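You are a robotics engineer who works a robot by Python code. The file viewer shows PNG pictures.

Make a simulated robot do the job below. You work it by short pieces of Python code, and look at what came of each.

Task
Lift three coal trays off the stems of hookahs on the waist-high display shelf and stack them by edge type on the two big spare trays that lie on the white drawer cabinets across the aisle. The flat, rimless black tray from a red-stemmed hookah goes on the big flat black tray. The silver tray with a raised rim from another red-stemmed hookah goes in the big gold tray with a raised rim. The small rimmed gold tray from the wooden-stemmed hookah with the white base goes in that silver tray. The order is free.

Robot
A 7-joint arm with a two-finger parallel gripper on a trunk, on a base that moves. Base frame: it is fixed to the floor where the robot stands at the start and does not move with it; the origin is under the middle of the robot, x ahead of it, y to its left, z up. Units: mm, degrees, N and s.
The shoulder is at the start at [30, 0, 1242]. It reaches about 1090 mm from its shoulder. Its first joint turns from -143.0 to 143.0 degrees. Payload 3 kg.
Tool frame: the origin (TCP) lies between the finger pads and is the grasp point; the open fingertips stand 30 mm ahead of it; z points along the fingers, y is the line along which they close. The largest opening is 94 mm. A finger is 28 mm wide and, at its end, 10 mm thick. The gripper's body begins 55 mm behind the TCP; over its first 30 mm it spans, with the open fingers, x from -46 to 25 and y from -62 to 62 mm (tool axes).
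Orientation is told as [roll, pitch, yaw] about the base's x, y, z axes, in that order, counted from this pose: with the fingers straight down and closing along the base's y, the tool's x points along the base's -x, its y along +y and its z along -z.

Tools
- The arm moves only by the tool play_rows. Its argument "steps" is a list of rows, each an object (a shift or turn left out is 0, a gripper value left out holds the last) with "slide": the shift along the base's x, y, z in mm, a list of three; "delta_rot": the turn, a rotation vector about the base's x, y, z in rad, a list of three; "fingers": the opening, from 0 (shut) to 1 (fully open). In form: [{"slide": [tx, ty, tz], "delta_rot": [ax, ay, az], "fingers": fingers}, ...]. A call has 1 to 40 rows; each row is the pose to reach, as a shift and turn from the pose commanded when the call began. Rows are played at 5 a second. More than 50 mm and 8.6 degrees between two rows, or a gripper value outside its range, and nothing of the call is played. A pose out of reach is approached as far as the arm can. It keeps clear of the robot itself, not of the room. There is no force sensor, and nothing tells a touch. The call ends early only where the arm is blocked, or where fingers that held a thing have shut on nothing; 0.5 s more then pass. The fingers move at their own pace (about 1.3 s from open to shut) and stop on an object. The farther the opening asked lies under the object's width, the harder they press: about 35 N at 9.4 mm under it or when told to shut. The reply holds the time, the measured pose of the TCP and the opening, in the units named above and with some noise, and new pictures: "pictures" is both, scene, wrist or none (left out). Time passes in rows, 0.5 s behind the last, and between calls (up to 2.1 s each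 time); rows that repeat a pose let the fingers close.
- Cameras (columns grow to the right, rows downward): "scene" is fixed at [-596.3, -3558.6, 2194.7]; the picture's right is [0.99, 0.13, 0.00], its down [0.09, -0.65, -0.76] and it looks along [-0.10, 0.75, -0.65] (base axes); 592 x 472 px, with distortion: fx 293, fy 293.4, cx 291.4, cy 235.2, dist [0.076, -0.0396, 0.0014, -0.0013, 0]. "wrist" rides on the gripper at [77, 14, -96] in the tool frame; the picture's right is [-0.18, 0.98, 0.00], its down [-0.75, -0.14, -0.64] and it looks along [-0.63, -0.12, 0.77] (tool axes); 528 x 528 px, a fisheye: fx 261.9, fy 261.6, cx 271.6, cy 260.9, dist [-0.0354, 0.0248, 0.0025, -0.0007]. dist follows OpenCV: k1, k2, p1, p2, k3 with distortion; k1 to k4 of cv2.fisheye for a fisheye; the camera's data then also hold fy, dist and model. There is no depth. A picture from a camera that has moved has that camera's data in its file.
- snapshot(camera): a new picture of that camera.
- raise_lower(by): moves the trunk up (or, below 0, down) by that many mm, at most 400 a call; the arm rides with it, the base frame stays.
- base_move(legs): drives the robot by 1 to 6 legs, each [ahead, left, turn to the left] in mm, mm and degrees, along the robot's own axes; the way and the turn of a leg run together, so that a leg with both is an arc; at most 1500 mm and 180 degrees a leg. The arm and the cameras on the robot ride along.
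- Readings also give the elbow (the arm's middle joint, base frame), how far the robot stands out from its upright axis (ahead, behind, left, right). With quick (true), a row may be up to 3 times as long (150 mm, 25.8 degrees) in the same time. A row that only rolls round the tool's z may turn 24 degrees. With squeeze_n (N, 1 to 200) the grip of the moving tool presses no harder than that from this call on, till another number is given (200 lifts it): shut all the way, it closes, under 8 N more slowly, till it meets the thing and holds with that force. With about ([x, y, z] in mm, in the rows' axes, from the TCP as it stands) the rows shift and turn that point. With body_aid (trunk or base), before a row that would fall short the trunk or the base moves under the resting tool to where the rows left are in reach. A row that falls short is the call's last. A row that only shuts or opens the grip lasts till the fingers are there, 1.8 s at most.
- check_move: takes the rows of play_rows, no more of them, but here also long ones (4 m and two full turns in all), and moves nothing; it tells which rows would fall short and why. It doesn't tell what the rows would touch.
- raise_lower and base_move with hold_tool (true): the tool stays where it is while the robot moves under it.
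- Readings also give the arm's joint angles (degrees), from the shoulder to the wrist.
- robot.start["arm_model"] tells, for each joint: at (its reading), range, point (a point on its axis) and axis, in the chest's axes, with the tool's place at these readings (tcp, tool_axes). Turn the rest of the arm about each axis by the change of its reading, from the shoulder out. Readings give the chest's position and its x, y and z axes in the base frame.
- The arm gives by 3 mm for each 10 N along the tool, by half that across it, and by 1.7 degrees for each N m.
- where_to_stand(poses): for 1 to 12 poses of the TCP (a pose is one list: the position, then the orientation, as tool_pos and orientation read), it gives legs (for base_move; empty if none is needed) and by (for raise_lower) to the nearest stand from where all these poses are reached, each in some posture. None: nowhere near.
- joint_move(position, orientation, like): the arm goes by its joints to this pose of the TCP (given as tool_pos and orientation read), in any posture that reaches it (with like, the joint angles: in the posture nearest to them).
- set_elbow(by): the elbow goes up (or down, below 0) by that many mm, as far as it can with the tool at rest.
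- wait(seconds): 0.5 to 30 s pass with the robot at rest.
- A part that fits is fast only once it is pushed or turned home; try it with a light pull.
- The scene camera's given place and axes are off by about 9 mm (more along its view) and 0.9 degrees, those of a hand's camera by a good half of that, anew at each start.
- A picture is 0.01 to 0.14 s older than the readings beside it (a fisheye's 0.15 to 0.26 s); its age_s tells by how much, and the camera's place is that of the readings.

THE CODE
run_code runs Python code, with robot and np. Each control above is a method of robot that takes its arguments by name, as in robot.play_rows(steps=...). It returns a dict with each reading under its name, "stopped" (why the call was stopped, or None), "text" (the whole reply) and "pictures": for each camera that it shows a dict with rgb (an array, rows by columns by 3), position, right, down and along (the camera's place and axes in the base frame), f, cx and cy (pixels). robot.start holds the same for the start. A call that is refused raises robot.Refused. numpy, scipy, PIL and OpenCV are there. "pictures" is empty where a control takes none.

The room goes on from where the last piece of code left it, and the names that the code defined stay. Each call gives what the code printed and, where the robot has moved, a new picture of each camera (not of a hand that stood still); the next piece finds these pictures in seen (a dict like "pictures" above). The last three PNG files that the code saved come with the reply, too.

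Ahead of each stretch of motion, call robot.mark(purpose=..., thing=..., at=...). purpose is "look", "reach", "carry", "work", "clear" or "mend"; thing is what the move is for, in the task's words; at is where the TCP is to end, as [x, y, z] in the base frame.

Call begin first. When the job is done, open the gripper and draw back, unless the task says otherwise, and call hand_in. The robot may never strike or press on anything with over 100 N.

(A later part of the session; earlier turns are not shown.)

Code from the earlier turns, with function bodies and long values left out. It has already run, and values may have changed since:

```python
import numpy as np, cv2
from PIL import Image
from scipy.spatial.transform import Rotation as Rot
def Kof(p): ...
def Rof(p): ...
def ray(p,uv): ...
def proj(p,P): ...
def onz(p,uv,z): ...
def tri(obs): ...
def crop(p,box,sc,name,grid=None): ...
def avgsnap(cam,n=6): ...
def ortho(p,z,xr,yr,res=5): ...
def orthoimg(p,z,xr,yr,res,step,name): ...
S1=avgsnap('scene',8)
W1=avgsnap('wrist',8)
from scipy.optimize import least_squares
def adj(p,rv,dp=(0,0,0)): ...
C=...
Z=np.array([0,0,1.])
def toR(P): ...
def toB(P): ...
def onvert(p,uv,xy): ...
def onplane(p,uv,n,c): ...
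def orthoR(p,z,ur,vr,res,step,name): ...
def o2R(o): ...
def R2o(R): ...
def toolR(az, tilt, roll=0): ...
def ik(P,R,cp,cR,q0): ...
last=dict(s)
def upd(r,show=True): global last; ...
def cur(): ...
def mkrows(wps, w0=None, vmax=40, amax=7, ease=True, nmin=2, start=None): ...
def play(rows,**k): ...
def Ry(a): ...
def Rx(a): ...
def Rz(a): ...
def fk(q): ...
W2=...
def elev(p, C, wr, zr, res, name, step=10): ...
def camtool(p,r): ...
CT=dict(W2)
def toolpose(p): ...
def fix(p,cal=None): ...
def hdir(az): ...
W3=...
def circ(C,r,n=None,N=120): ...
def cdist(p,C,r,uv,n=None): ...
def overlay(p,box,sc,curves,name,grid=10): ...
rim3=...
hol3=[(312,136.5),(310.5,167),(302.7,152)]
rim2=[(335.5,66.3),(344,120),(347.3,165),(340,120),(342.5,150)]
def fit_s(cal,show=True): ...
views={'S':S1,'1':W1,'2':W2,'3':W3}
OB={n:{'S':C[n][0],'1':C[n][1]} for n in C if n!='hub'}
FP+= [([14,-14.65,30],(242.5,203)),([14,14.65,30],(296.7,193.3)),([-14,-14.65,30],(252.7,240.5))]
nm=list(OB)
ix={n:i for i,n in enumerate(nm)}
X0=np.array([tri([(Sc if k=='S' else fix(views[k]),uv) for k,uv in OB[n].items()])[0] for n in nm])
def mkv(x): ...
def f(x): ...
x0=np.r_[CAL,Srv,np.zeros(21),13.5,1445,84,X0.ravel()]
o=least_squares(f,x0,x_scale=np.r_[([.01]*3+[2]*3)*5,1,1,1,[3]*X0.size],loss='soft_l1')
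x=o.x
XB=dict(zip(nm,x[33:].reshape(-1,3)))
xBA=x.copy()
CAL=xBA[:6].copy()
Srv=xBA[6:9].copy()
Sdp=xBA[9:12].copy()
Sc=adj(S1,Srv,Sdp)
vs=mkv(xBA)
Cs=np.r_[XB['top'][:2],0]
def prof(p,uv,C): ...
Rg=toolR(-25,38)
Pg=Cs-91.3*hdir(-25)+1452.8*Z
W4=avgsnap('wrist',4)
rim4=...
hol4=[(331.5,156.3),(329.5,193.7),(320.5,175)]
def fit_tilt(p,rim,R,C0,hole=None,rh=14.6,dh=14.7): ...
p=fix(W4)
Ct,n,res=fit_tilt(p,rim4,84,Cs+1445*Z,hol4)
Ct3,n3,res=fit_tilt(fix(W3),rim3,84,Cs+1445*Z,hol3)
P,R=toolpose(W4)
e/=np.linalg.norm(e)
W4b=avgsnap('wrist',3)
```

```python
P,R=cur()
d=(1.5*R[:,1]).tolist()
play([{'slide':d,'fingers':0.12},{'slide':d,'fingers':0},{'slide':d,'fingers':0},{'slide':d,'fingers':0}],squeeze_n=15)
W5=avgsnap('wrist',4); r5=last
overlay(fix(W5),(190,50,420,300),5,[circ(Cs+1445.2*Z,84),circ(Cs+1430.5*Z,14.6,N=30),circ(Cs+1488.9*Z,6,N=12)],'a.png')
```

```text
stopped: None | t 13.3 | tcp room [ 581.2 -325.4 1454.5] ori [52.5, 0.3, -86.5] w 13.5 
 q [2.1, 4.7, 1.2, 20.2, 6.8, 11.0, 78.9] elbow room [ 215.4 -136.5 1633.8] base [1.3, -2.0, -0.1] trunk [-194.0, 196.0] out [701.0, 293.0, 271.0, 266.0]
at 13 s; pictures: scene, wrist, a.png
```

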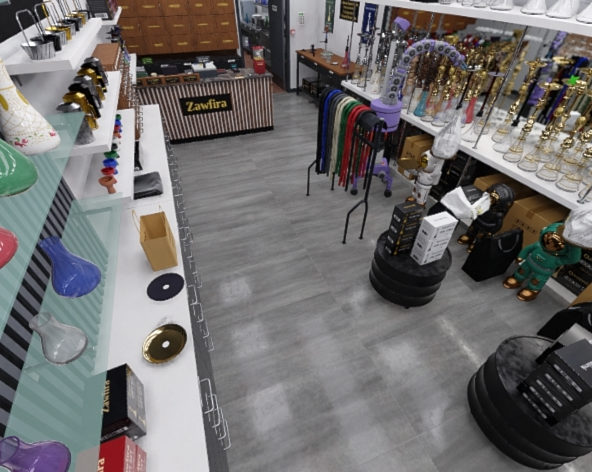

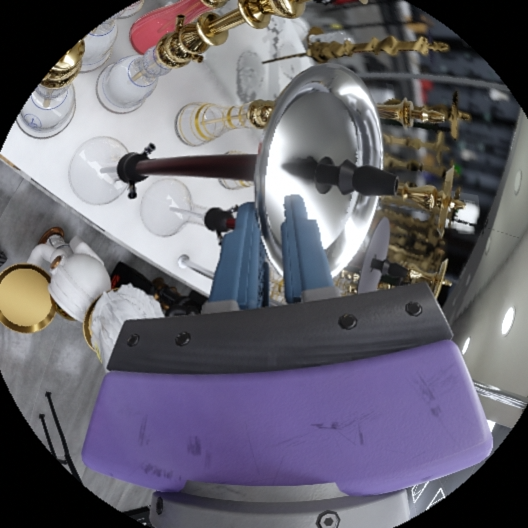

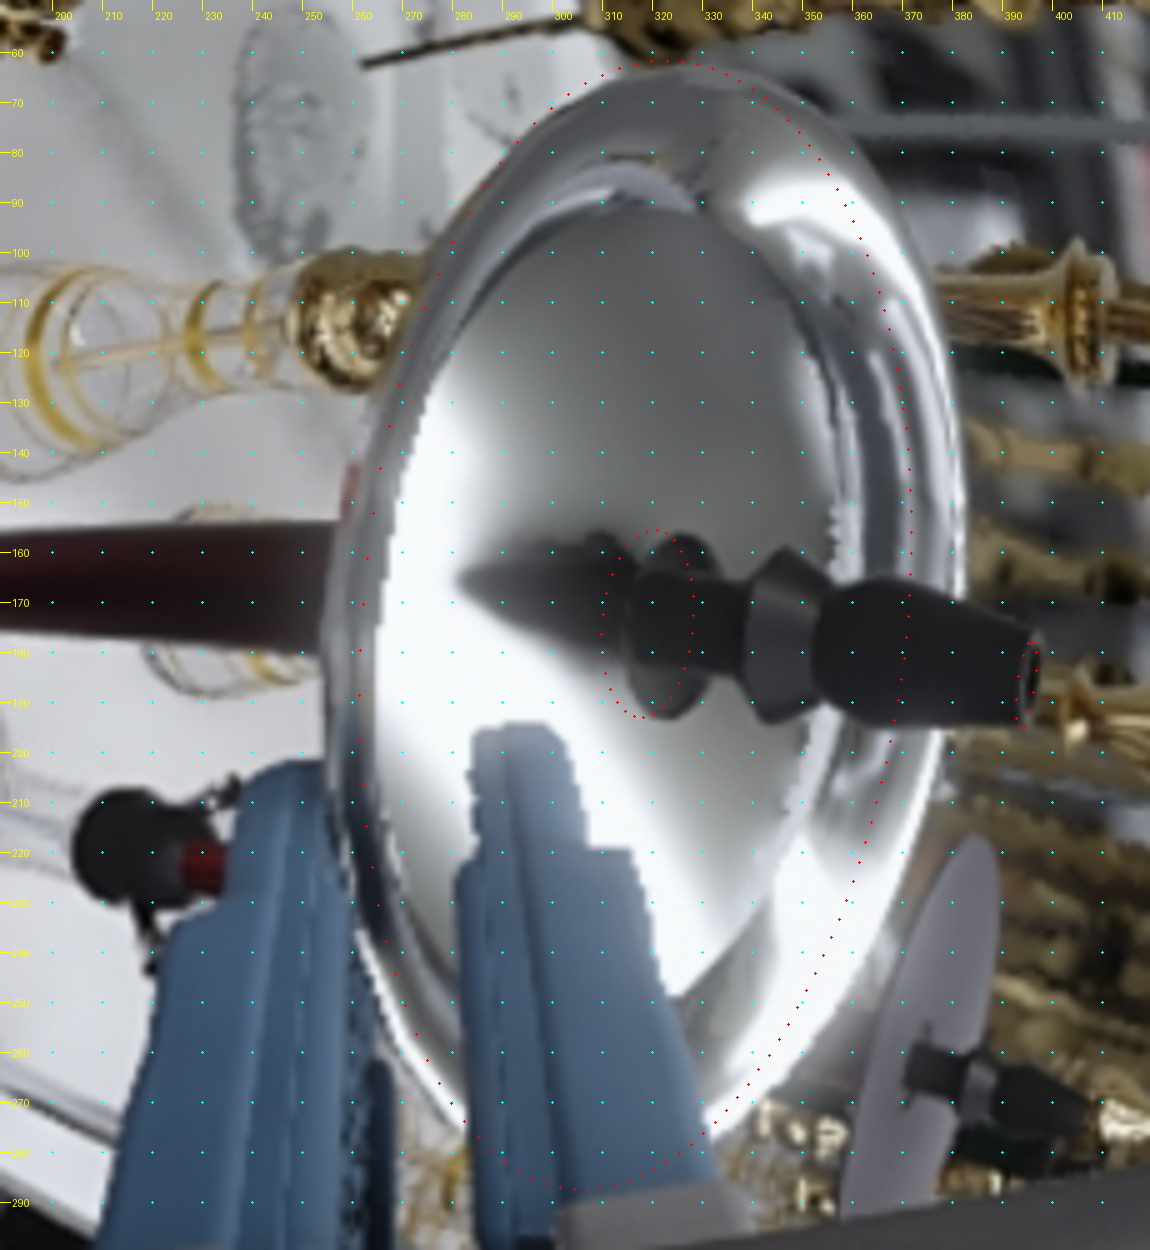

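```python
rim5=[(327,62.3),(307,68),(292,79),(277,98),(265,125),(258,150),(254,180),(254.5,205),(259,232),(270,259),(282,276),(347,68),(365,86),(376,110),(382,140),(382.7,160),(378,200),(371,224),(361,246),(345,267),(333,277)]
hol5=[(325,156.3),(323,193.5),(314.7,175)]
def report(Wx,rim,hol,Rr=84,rh=14.6,dh=14.7,C0=None,az=-25):
    p=fix(Wx); Ct,n,res=fit_tilt(p,rim,Rr,Cs+1445*Z if C0 is None else C0,hol,rh,dh); print('C',toR(Ct),'tilt',np.degrees(n@hdir(az)).round(1),np.degrees(n@hdir(az+90)).round(1),'hole',toR(Ct-dh*n),res)
    return Ct,n
Ct,n=report(W5,rim5,hol5)
P,R=toolpose(W5); print(toR(P))
e=-(hdir(-25)-n*(n@hdir(-25))); e/=np.linalg.norm(e)
for r_,z_ in [(84,0),(77,-1.7),(65,-14.7),(70,0),(78,-16),(60,0),(0,-14.7)]: print(r_,z_,R.T@(Ct+e*r_+n*z_-P))
print(toR(onz(fix(W5),[(395.5,185.3)],1488.9)),toR(onz(fix(W5),[(345.3,176.5)],1450.6)))
overlay(fix(W5),(280,130,410,230),10,[circ(Ct,84,n),circ(Ct-14.7*n,14.6,n,N=30),circ(Cs+1488.9*Z,6,N=12),circ(Cs+1450.6*Z,13,N=24),circ(Cs+1429*Z,7.5,N=24)],'a.png')
```

```text
C [ 663.9 -366.  1448.4] tilt -6.0 1.2 hole [ 665.2 -366.9 1433.8] [ 0.3 -0.5 -0.4 -0.1 -0.3  0.1  0.6  0.6  0.3 -0.6 -0.   0.5  0.2 -0.4 -0.6 -0.7 -0.2  0.3  0.8  0.2 -0.3  0.2 -0.1 -0.9]
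[ 581.1 -326.3 1455.1]
84 0 [-1.3 -7.3 16. ]
77 -1.7 [-1.4 -3.7 22.3]
65 -14.7 [-1.7 -4.9 39.9]
70 0 [-1.4  2.3 26.2]
78 -16 [ -1.7 -14.8  31.4]
60 0 [-1.4  9.2 33.4]
0 -14.7 [-2.1 39.9 87. ]
[[ 665.5 -365.9 1488.9]] [[ 666.  -366.3 1450.6]]
at 13 s; pictures: a.png
```

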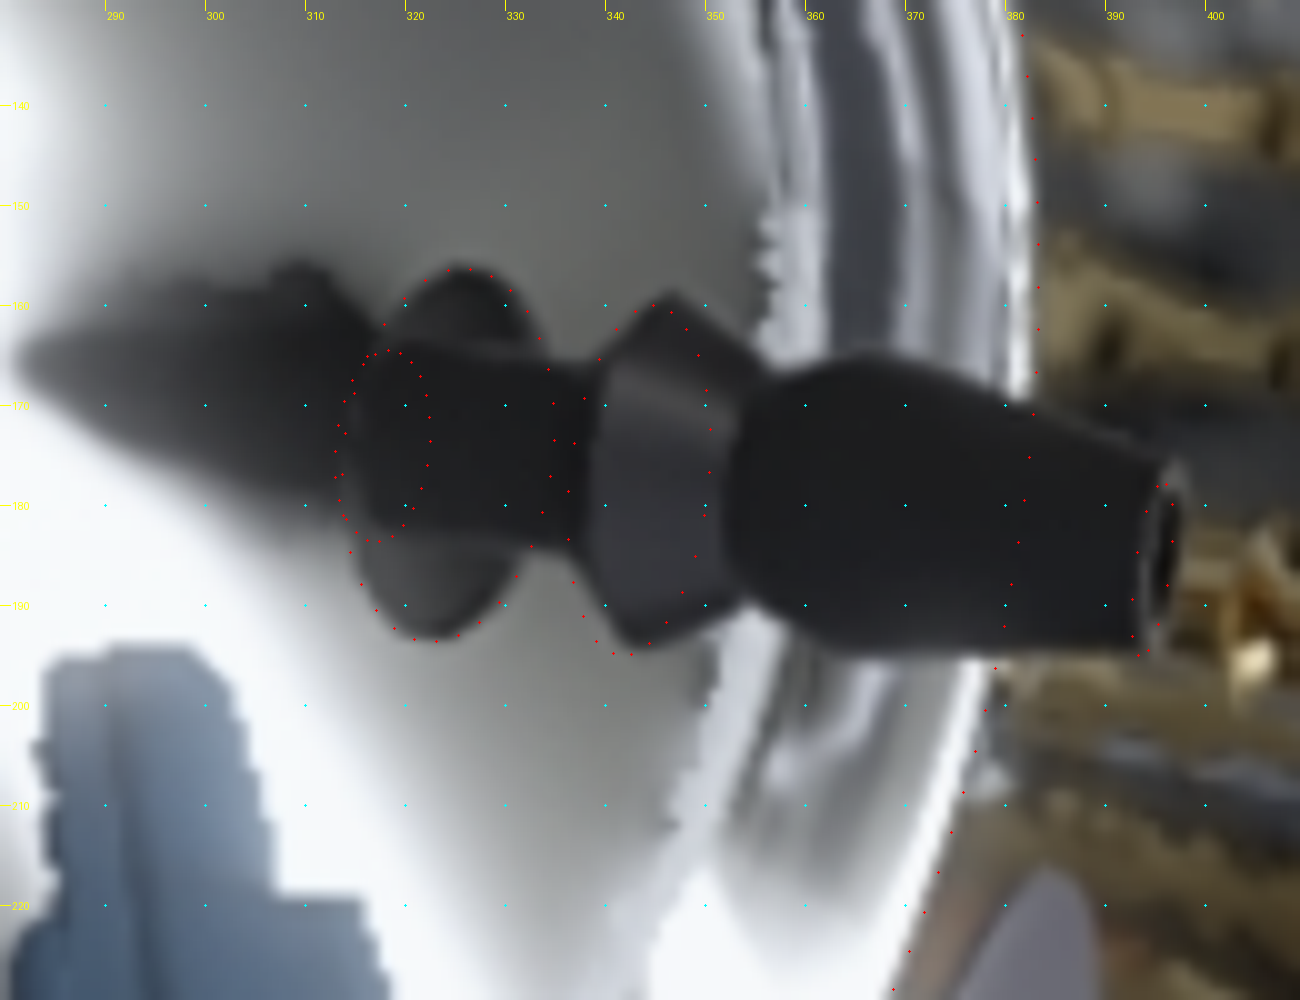

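```python
P,R=cur()
robot.mark(purpose='carry',thing='silver tray with a raised rim',at=(P+85*Z).tolist())
play([{'slide':[0,0,z],'fingers':0} for z in (2,5,8,10)],squeeze_n=200)
W6=avgsnap('wrist',4); r6=last
overlay(fix(W6),(190,50,420,300),5,[circ(Cs+1455.2*Z,84),circ(Cs+1440.5*Z,14.6,N=30),circ(Cs+1488.9*Z,6,N=12)],'a.png')
```

```text
stopped: None | t 14.5 | tcp room [ 582.9 -326.9 1461.3] ori [51.8, 0.2, -86.5] w 0.0 
 q [2.3, 4.8, 0.9, 19.5, 6.9, 12.0, 79.3] elbow room [ 218.1 -138.1 1634.8] base [1.3, -2.0, -0.1] trunk [-194.0, 196.0] out [698.0, 293.0, 271.0, 266.0]
at 15 s; pictures: scene, wrist, a.png
```

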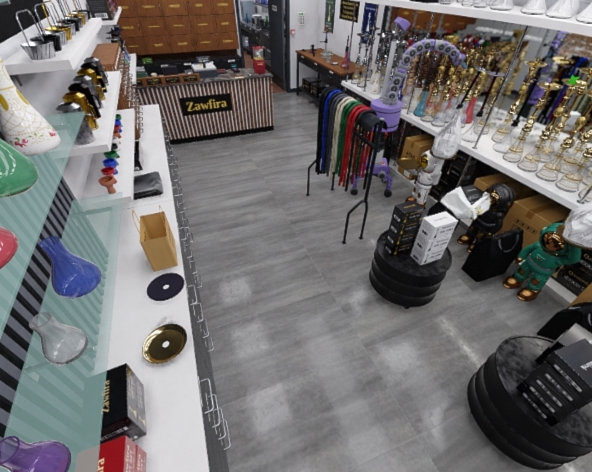

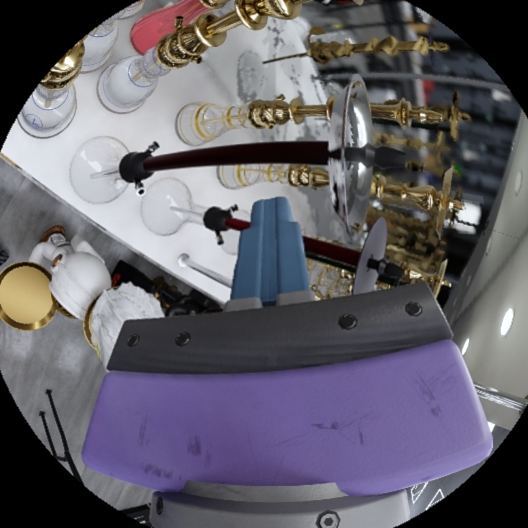

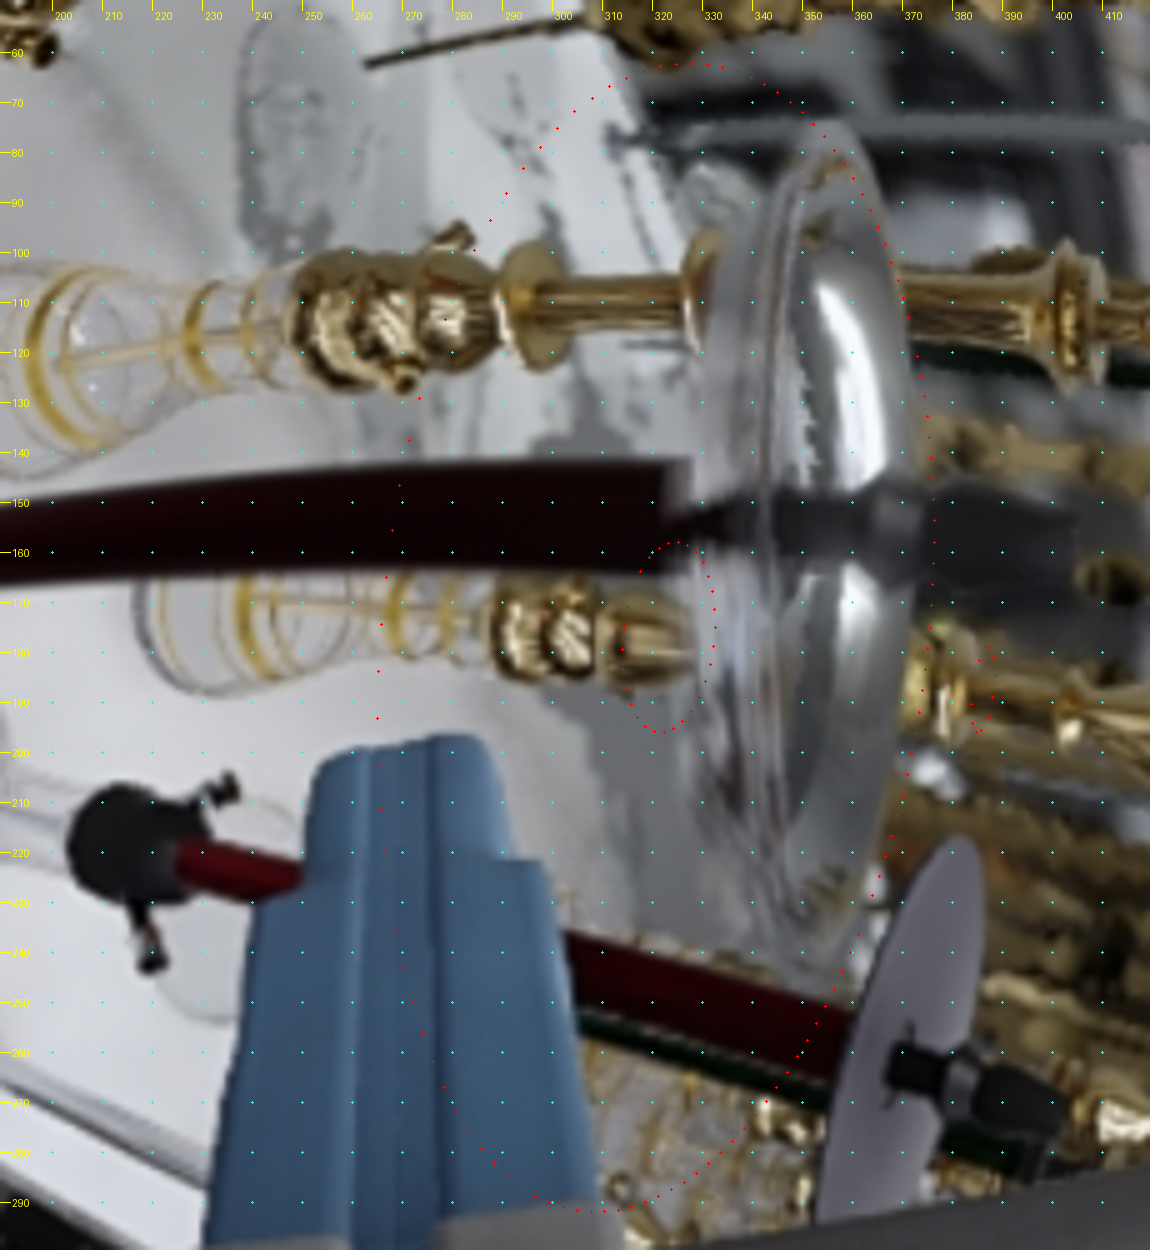

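```python
ims=[]
for i in range(4):
    rr=robot.snapshot(camera='wrist'); ims.append(rr['pictures']['wrist']); print(rr['text'])
im=Image.new('RGB',(1600,1200))
for i,p in enumerate(ims): im.paste(overlay(fix(p),(40,20,440,320),4,[circ(Cs+1445.2*Z,84),circ(Cs+1488.9*Z,6,N=12),circ(Cs+812*Z,85)],None,None),((i%2)*800,(i//2)*600)) if False else im.paste(overlay(fix(p),(40,20,440,320),2,[circ(Cs+1445.2*Z,84,N=40),circ(Cs+1488.9*Z,6,N=6),circ(Cs+812*Z,85,N=24)],None,None),((i%2)*800,(i//2)*600))
im.save('a.png')
```

```text
taken
taken
taken
taken
at 15 s; pictures: a.png
```

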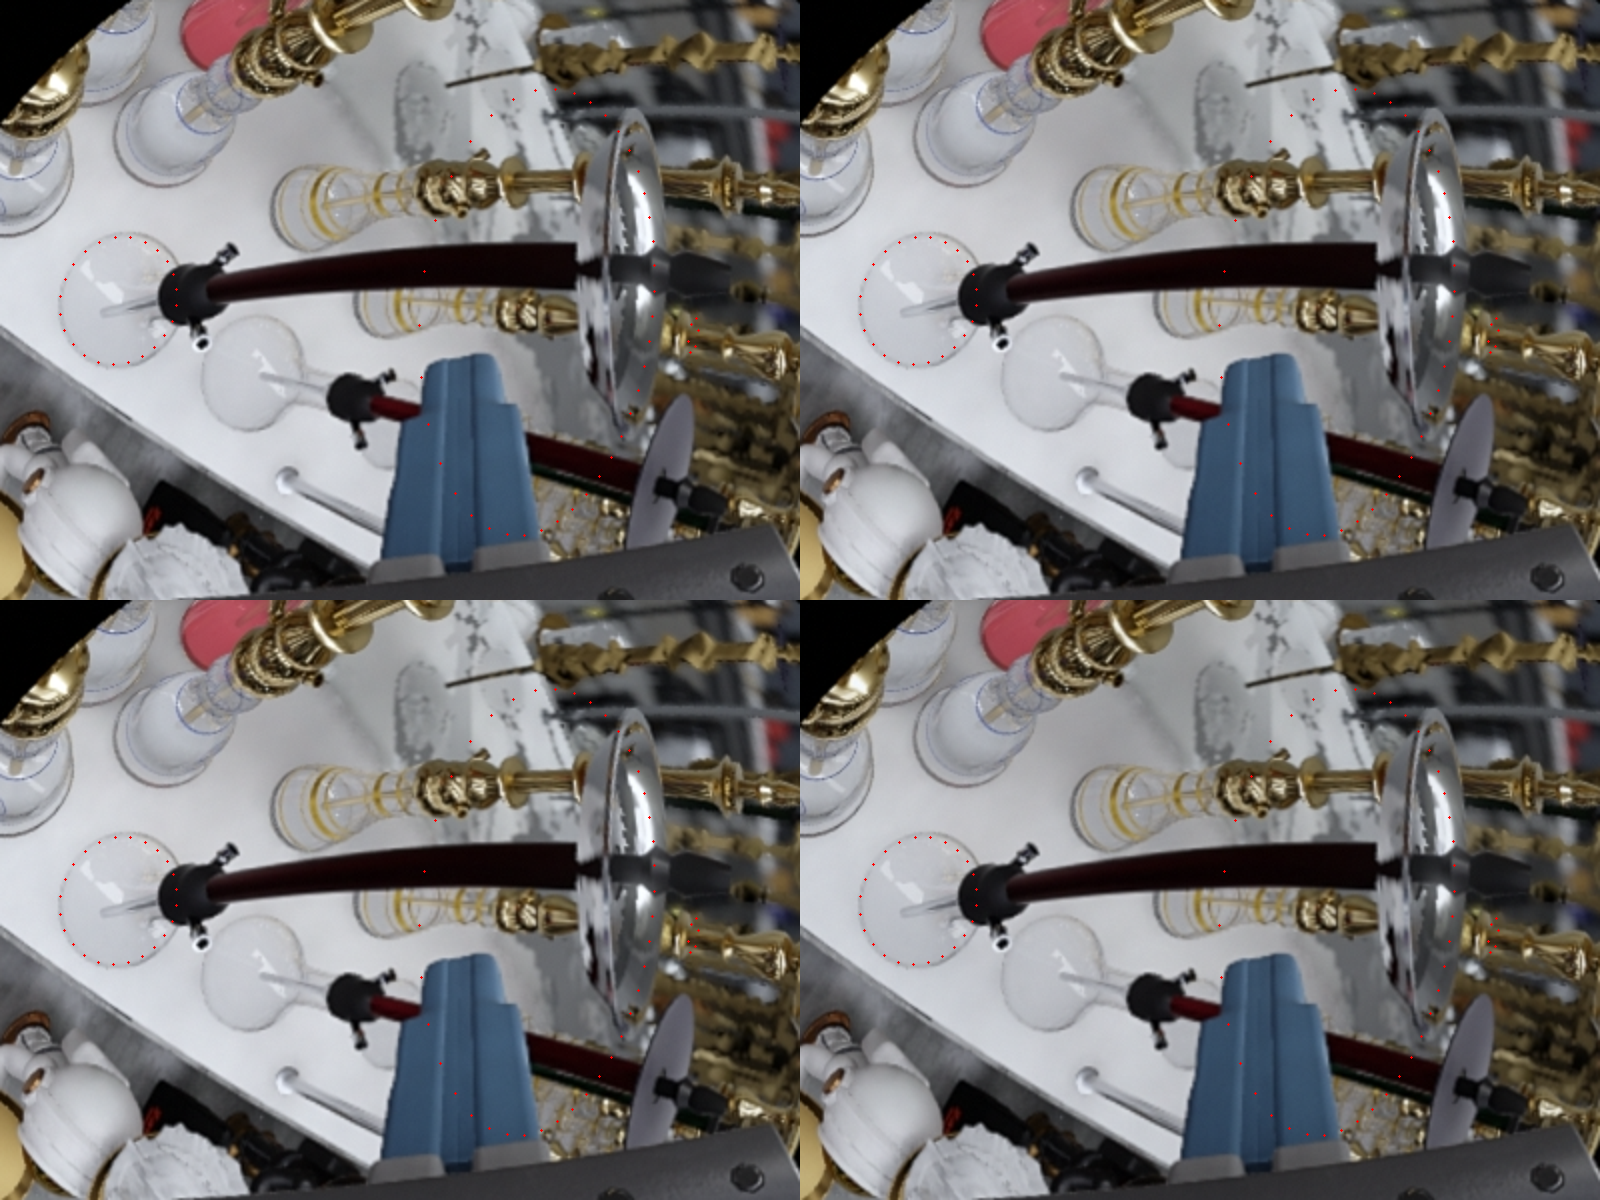

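```python
W7=ims[-1]; p=fix(W7)
rim7=[(355,74),(348,88),(343,120),(342.5,160),(344,200),(348,225),(353,237),(362,225),(369,195),(372,130),(368,98),(362,81)]
Ct,n=report(W7,rim7,None,C0=Cs+1450*Z+60*hdir(-25))
print('shift',(Ct-Cs)@hdir(-25),(Ct-Cs)@hdir(65))
print(toR(onz(fix(W3),[(206,117),(137,80),(243,158),(65,97)],812)))
print([ (q['age_s']) for q in ims], [np.abs(ims[0]['rgb'].astype(int)-q['rgb'])[70:240,320:410].mean() for q in ims])
S2=avgsnap('scene',2)
im=Image.new('RGB',(1600,1000)); im.paste(crop(S1,(430,40,530,165),8,None),(0,0)); im.paste(crop(S2,(430,40,530,165),8,None),(800,0)); im.save('a.png')
overlay(p,(280,50,440,290),5,[circ(Ct,84,n)],'b.png')
```

```text
C [ 737.1 -409.4 1439.1] tilt 10.6 -0.6 hole [ 734.7 -408.1 1424.7] [ 0.  -0.3  0.6  0.  -0.  -0.7  0.3 -0.3 -0.3  0.2  0.4 -0.3]
shift 85.3873588889435 -9.170229398902437
[[ 967.  -511.2  812. ]
 [ 869.3 -252.6  812. ]
 [ 983.9 -744.7  812. ]
 [ 692.1 -136.6  812. ]]
[0.254, 0.254, 0.254, 0.254] [np.float64(0.0), np.float64(1.0830065359477123), np.float64(0.7988671023965142), np.float64(5.197864923747277)]
at 15 s; pictures: a.png, b.png
```

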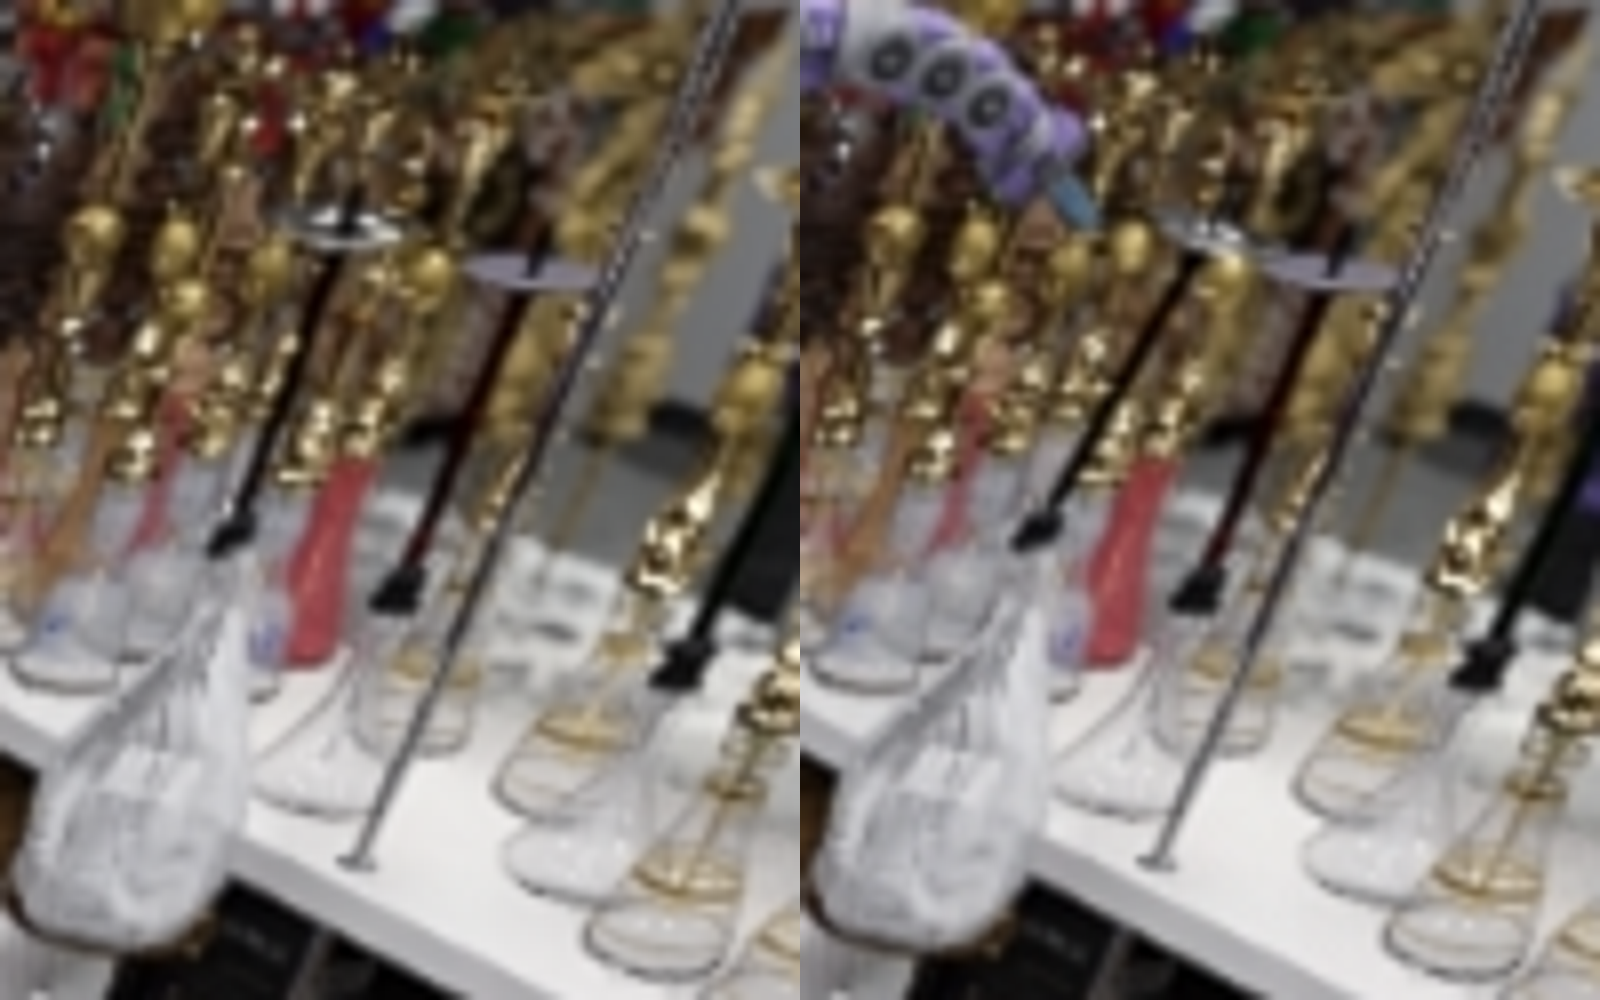

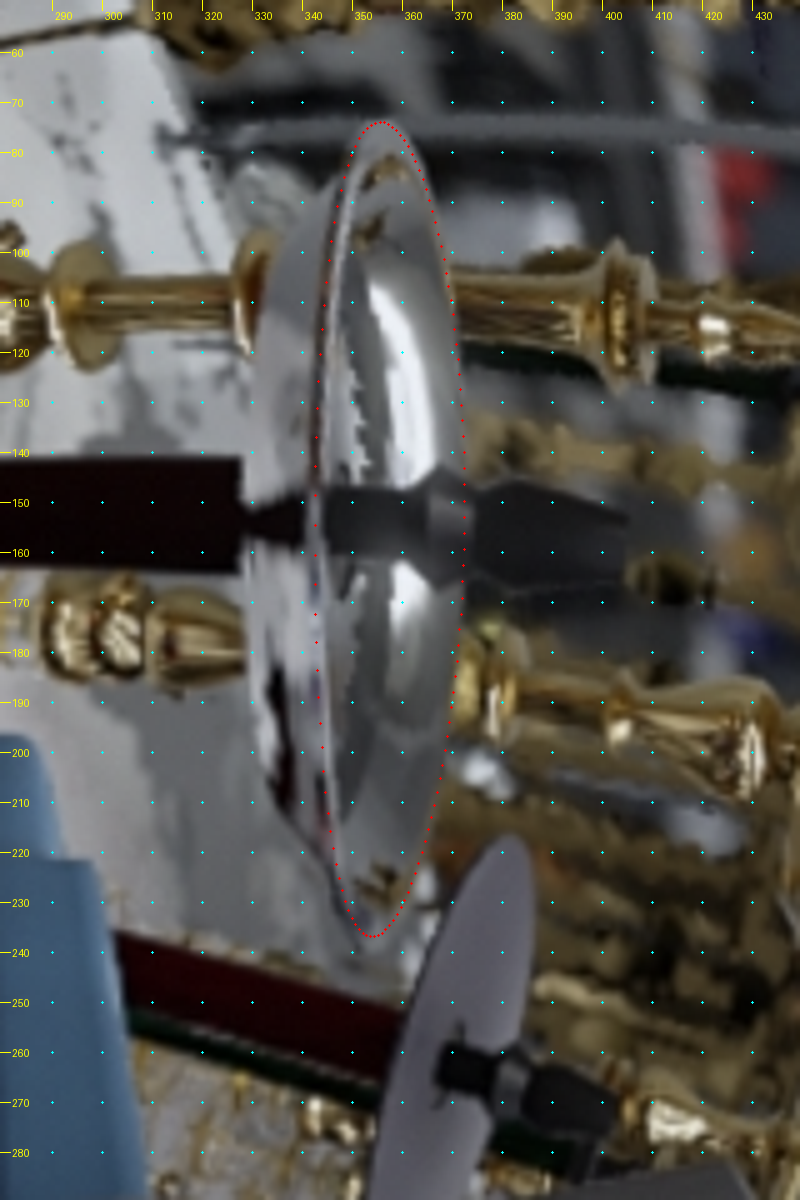

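```python
def gripR(n,az):
    h=hdir(az); z=h-n*(h@n); z/=np.linalg.norm(z); return np.c_[np.cross(n,z),n,z]
Ct7,n7=Ct.copy(),n.copy()
Rg=gripR(n7,-27); Pp=Ct7-8*n7-130*Rg[:,2]
robot.mark(purpose='mend',thing='silver tray with a raised rim',at=(Ct7-8*n7-78*Rg[:,2]).tolist())
rows=mkrows([(Pp,Rg,42)],vmax=20,amax=6)
c=robot.check_move(steps=mkrows([(Pp,Rg,42),(Pp+52*Rg[:,2],Rg,42)],vmax=20,amax=6)); print(c['text'])
if c['text'].startswith('every'):
    play(rows); W8=avgsnap('wrist',4); r8=last; print(toR(Pp))
    overlay(fix(W8),(200,40,380,270),6,[circ(Ct7,84,n7),circ(Ct7-16.5*n7,65.3,n7)],'a.png')
```

```text
every row is in reach
stopped: None | t 17.0 | tcp room [ 621.8 -351.8 1455.6] ori [79.4, 0.3, -88.9] w 42.3 
 q [-3.2, 4.9, 7.1, 25.4, 3.5, -5.4, 73.2] elbow room [ 220.5 -163.3 1592.2] base [1.3, -2.0, -0.1] trunk [-194.0, 196.0] out [749.0, 293.0, 271.0, 266.0]
[ 621.9 -350.8 1455.3]
at 17 s; pictures: scene, wrist, a.png
```

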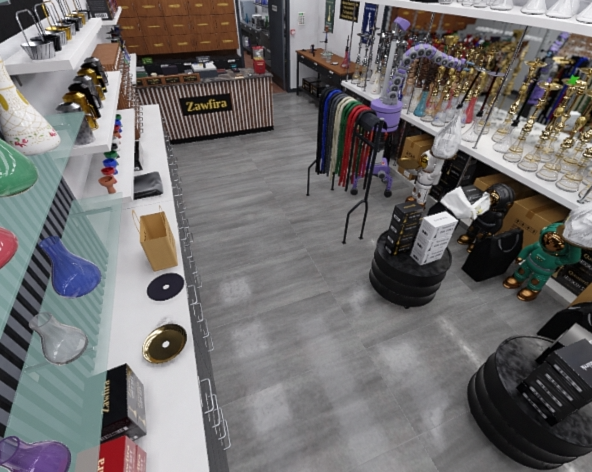

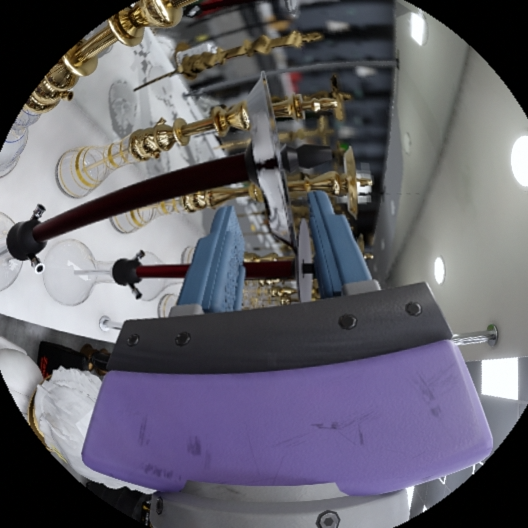

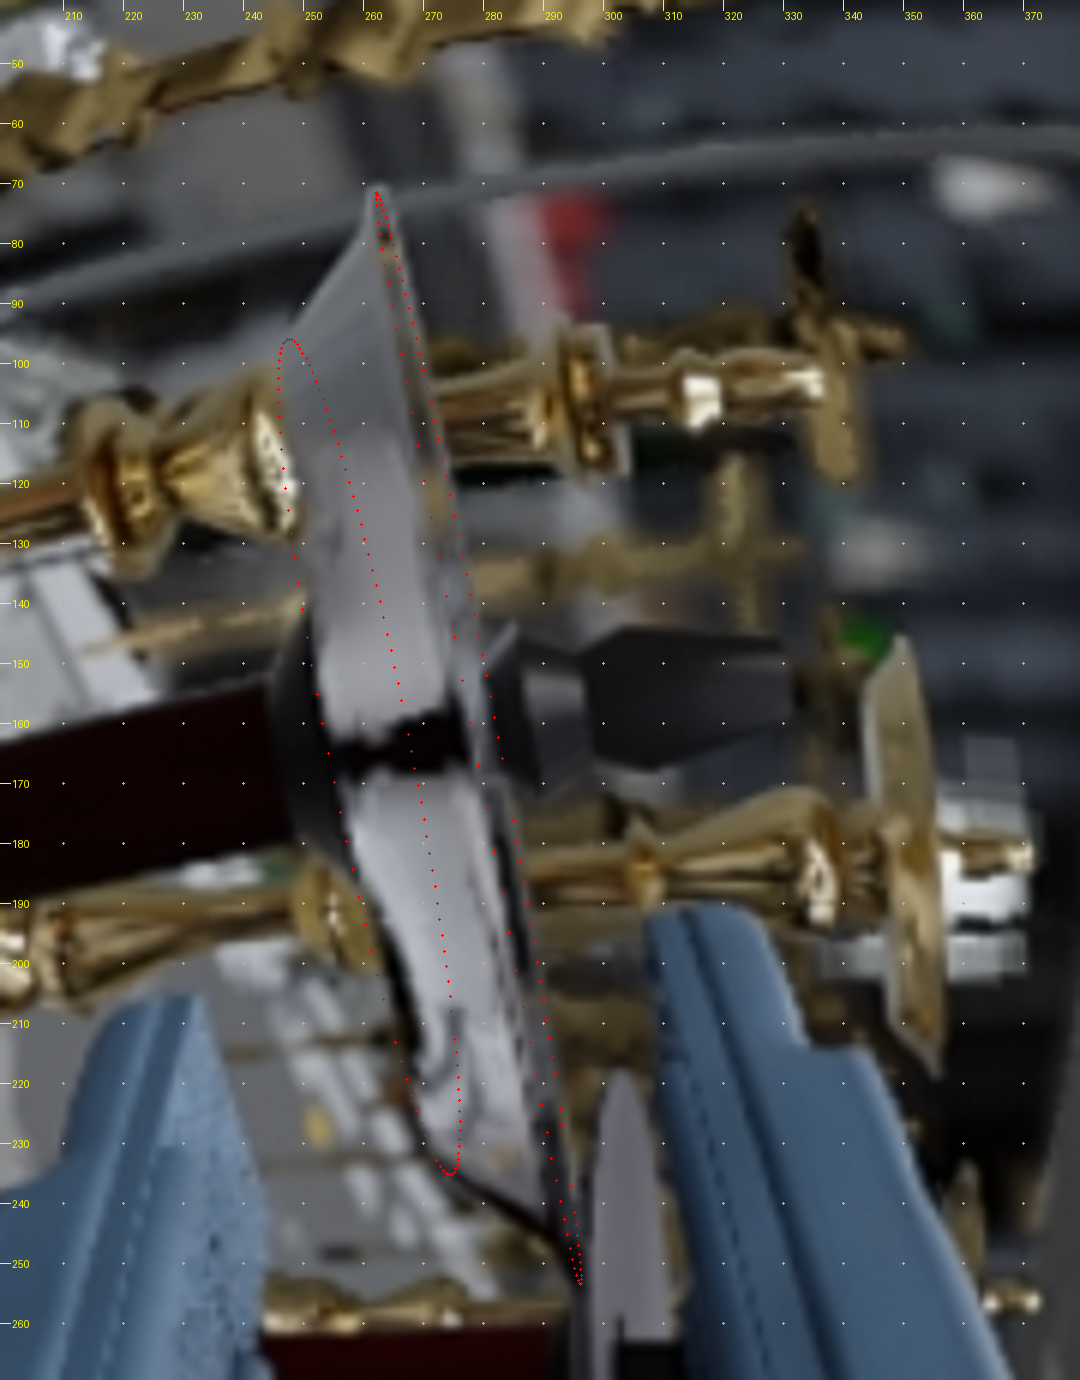

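```python
def settle(p):
    # take the tool pose from a rested wrist picture
    P,R=toolpose(p); last['tool_pos']=P.tolist(); last['orientation']=R2o(R).tolist()
settle(W8); print(toR(cur()[0]))
Pg=Ct7-8*n7-80*Rg[:,2]
robot.mark(purpose='mend',thing='silver tray with a raised rim',at=Pg.tolist())
rows=mkrows([(Pg,Rg,34)],vmax=15,amax=4)
e=dict(rows[-1]); rows+=[dict(e,fingers=.27),dict(e,fingers=0)]
play(rows,squeeze_n=15); print(toR(Pg))
W9=avgsnap('wrist',1); W9=avgsnap('wrist',3); r9=last
overlay(fix(W9),(200,40,400,310),5,[circ(Ct7,84,n7),circ(Ct7-16.5*n7,65.3,n7)],'a.png')
```

```text
[ 622.4 -350.7 1455.1]
stopped: None | t 19.7 | tcp room [ 665.4 -373.6 1446.9] ori [79.1, 0.3, -88.6] w 17.3 
 q [-5.5, 7.7, 8.0, 22.3, 3.0, -4.0, 72.6] elbow room [ 261.1 -182.2 1571.3] base [1.3, -2.0, -0.1] trunk [-194.0, 196.0] out [796.0, 293.0, 271.0, 266.0]
[ 665.7 -373.1 1446.1]
at 20 s; pictures: scene, wrist, a.png
```

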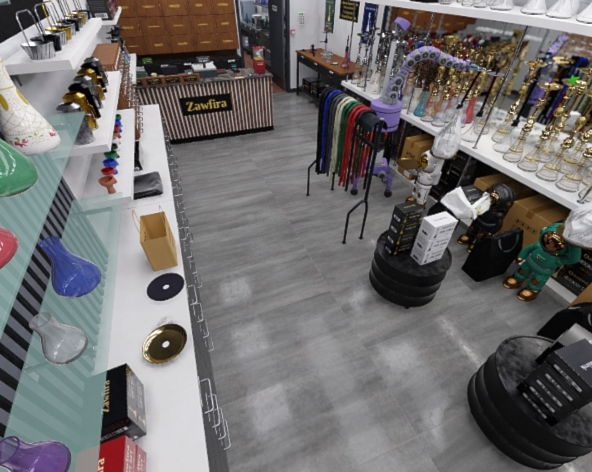

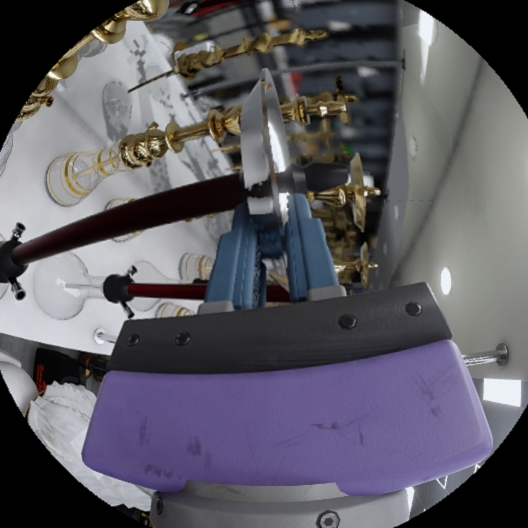

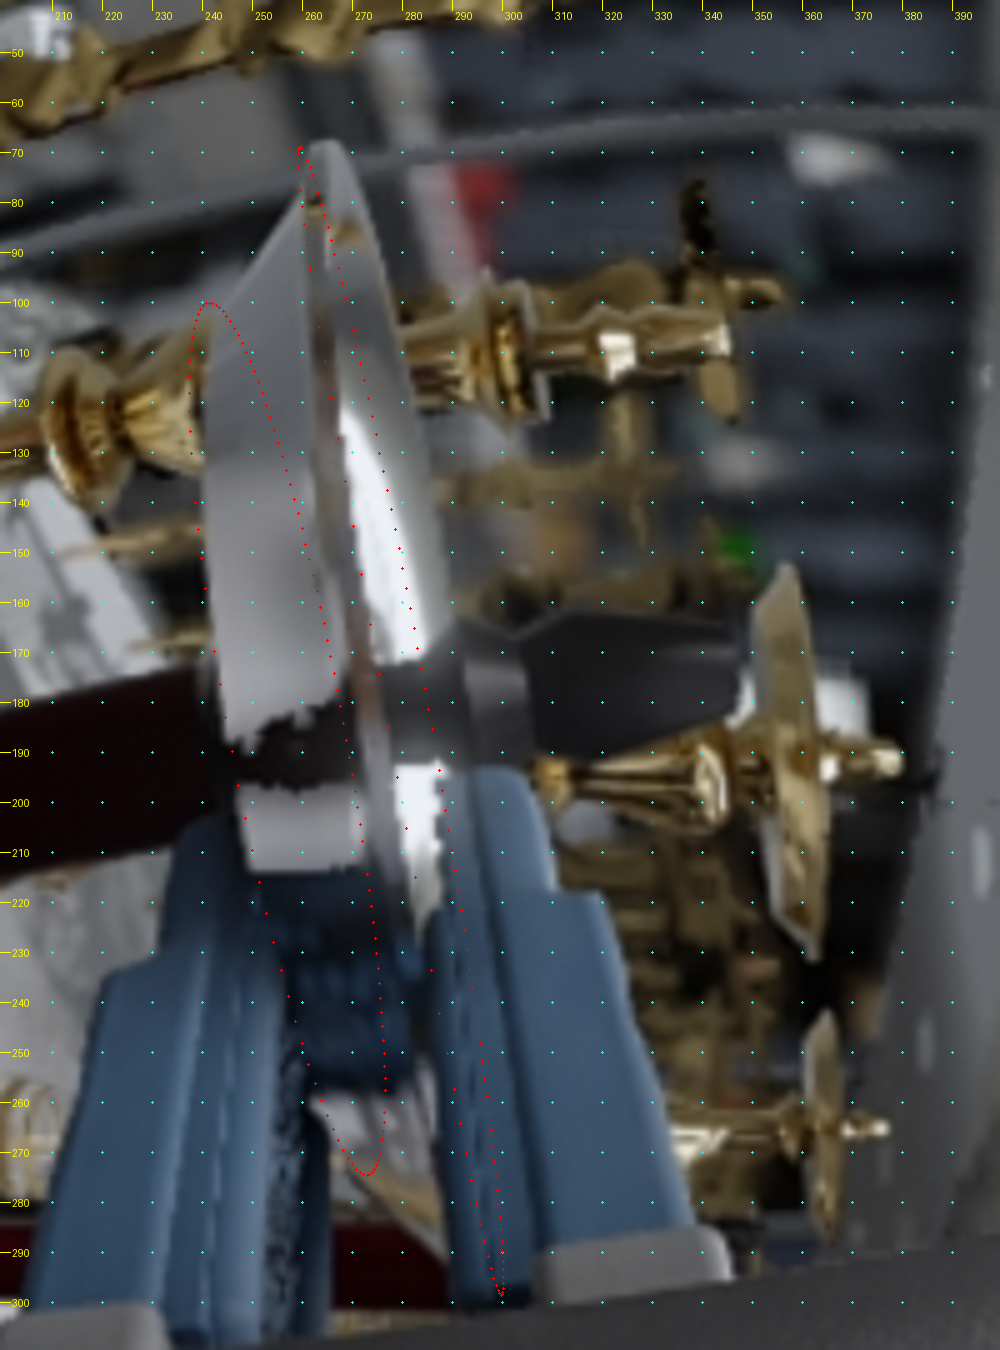

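```python
rim9=[(264,67.5),(272,81),(278,101),(283,124),(287,145),(289,160),(262.5,90),(265,120),(269,150),(274,180),(279,210),(283,230)]
bot9=[(245,100),(241.5,112),(240.5,135),(242,165),(245,190),(249,212),(261,260)]
p=fix(W9)
def f(x):
    n=np.array([x[3],x[4],1]); n/=np.linalg.norm(n)
    return np.r_[cdist(p,x[:3],84,rim9,n),cdist(p,x[:3]-16.5*n,65.3,bot9,n),(x[:2]-Ct7[:2])/3]
o=least_squares(f,np.r_[Ct7,n7[:2]*.7],x_scale=[1,1,1,.01,.01]); Ct=o.x[:3]; n=np.r_[o.x[3:],1]; n/=np.linalg.norm(n)
P,R=toolpose(W9); print(toR(Ct),np.degrees(n@hdir(-25)),np.degrees(n@hdir(65)),o.fun); print(R.T@(Ct-P),np.degrees(R.T@n))
e=-gripR(n,-27)[:,2]
for r_,z_ in [(84,0),(65,0),(50,0),(65,-16.5),(50,-16.5)]: print(r_,z_,R.T@(Ct+e*r_+n*z_-P))
overlay(p,(200,40,400,310),5,[circ(Ct,84,n),circ(Ct-16.5*n,65.3,n)],'a.png')
```

```text
[ 734.2 -408.  1443.3] 7.335355780495424 -0.6366780775618166 [ 0.5  0.1  0.4  0.2  0.1 -0.5  0.6  0.8  0.5 -0.2 -0.5 -1.2 -0.1 -0.8 -0.7 -0.1  0.3  0.3  1.3 -1.1 -0. ]
[ 0.1 11.1 76. ] [-0.1 57.2 -3.5]
84 0 [ 0.3  6.  -7.9]
65 0 [ 0.3  7.1 11.1]
50 0 [ 0.2  8.  26. ]
65 -16.5 [ 0.3 -9.3 12.1]
50 -16.5 [ 0.2 -8.4 27. ]
at 20 s; pictures: a.png
```

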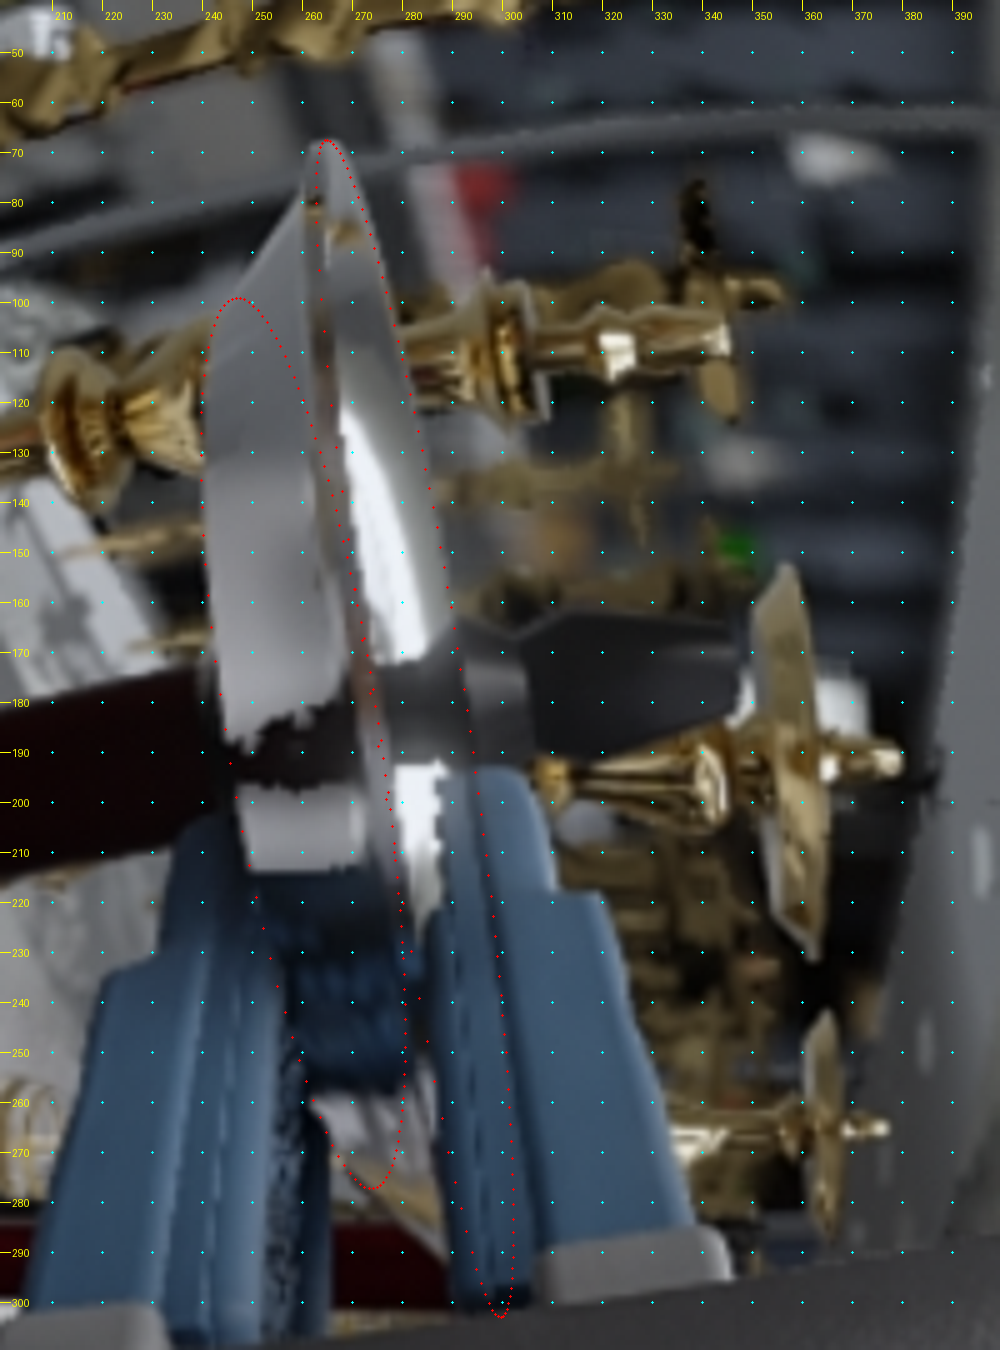

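```python
settle(W9); P,R=cur()
rv=np.cross(n7,Z); rv=rv/np.linalg.norm(rv)*np.arccos(n7[2])
C1=Cs+1445.2*Z
wps=[]
for t in np.linspace(0,1,7)[1:]:
    M=Rot.from_rotvec(rv*t).as_matrix(); Cc=Ct7+(C1-Ct7)*t+Z*1.7*4*t*(1-t)
    wps.append((Cc+M@(P-Ct7),M@R,None))
robot.mark(purpose='mend',thing='stem of the red-stemmed hookah',at=wps[-1][0].tolist())
rows=mkrows(wps,vmax=8,amax=3); c=robot.check_move(steps=rows); print(len(rows),c['text'],toR(wps[-1][0]))
if c['text'].startswith('every'):
    play(rows); avgsnap('wrist',1); W10=avgsnap('wrist',3); r10=last; print(toR(toolpose(W10)[0]))
    overlay(fix(W10),(0,40,400,360),4,[circ(C1,84),circ(C1-16.5*Z,65.3),circ(Cs+1488.9*Z,6,N=12),np.array([Cs+z*Z for z in range(850,1490,20)])],'a.png',20)
```

```text
13 every row is in reach [ 592.2 -329.  1437.9]
stopped: None | t 22.7 | tcp room [ 591.4 -327.2 1438. ] ori [89.7, 0.0, -88.9] w 17.1 
 q [-2.1, 3.6, 9.9, 30.4, -3.9, -14.0, 73.4] elbow room [ 199.5 -172.3 1570.4] base [1.3, -2.0, -0.1] trunk [-194.0, 196.0] out [706.0, 293.0, 271.0, 266.0]
[ 590.4 -328.  1440.4]
at 23 s; pictures: scene, wrist, a.png
```

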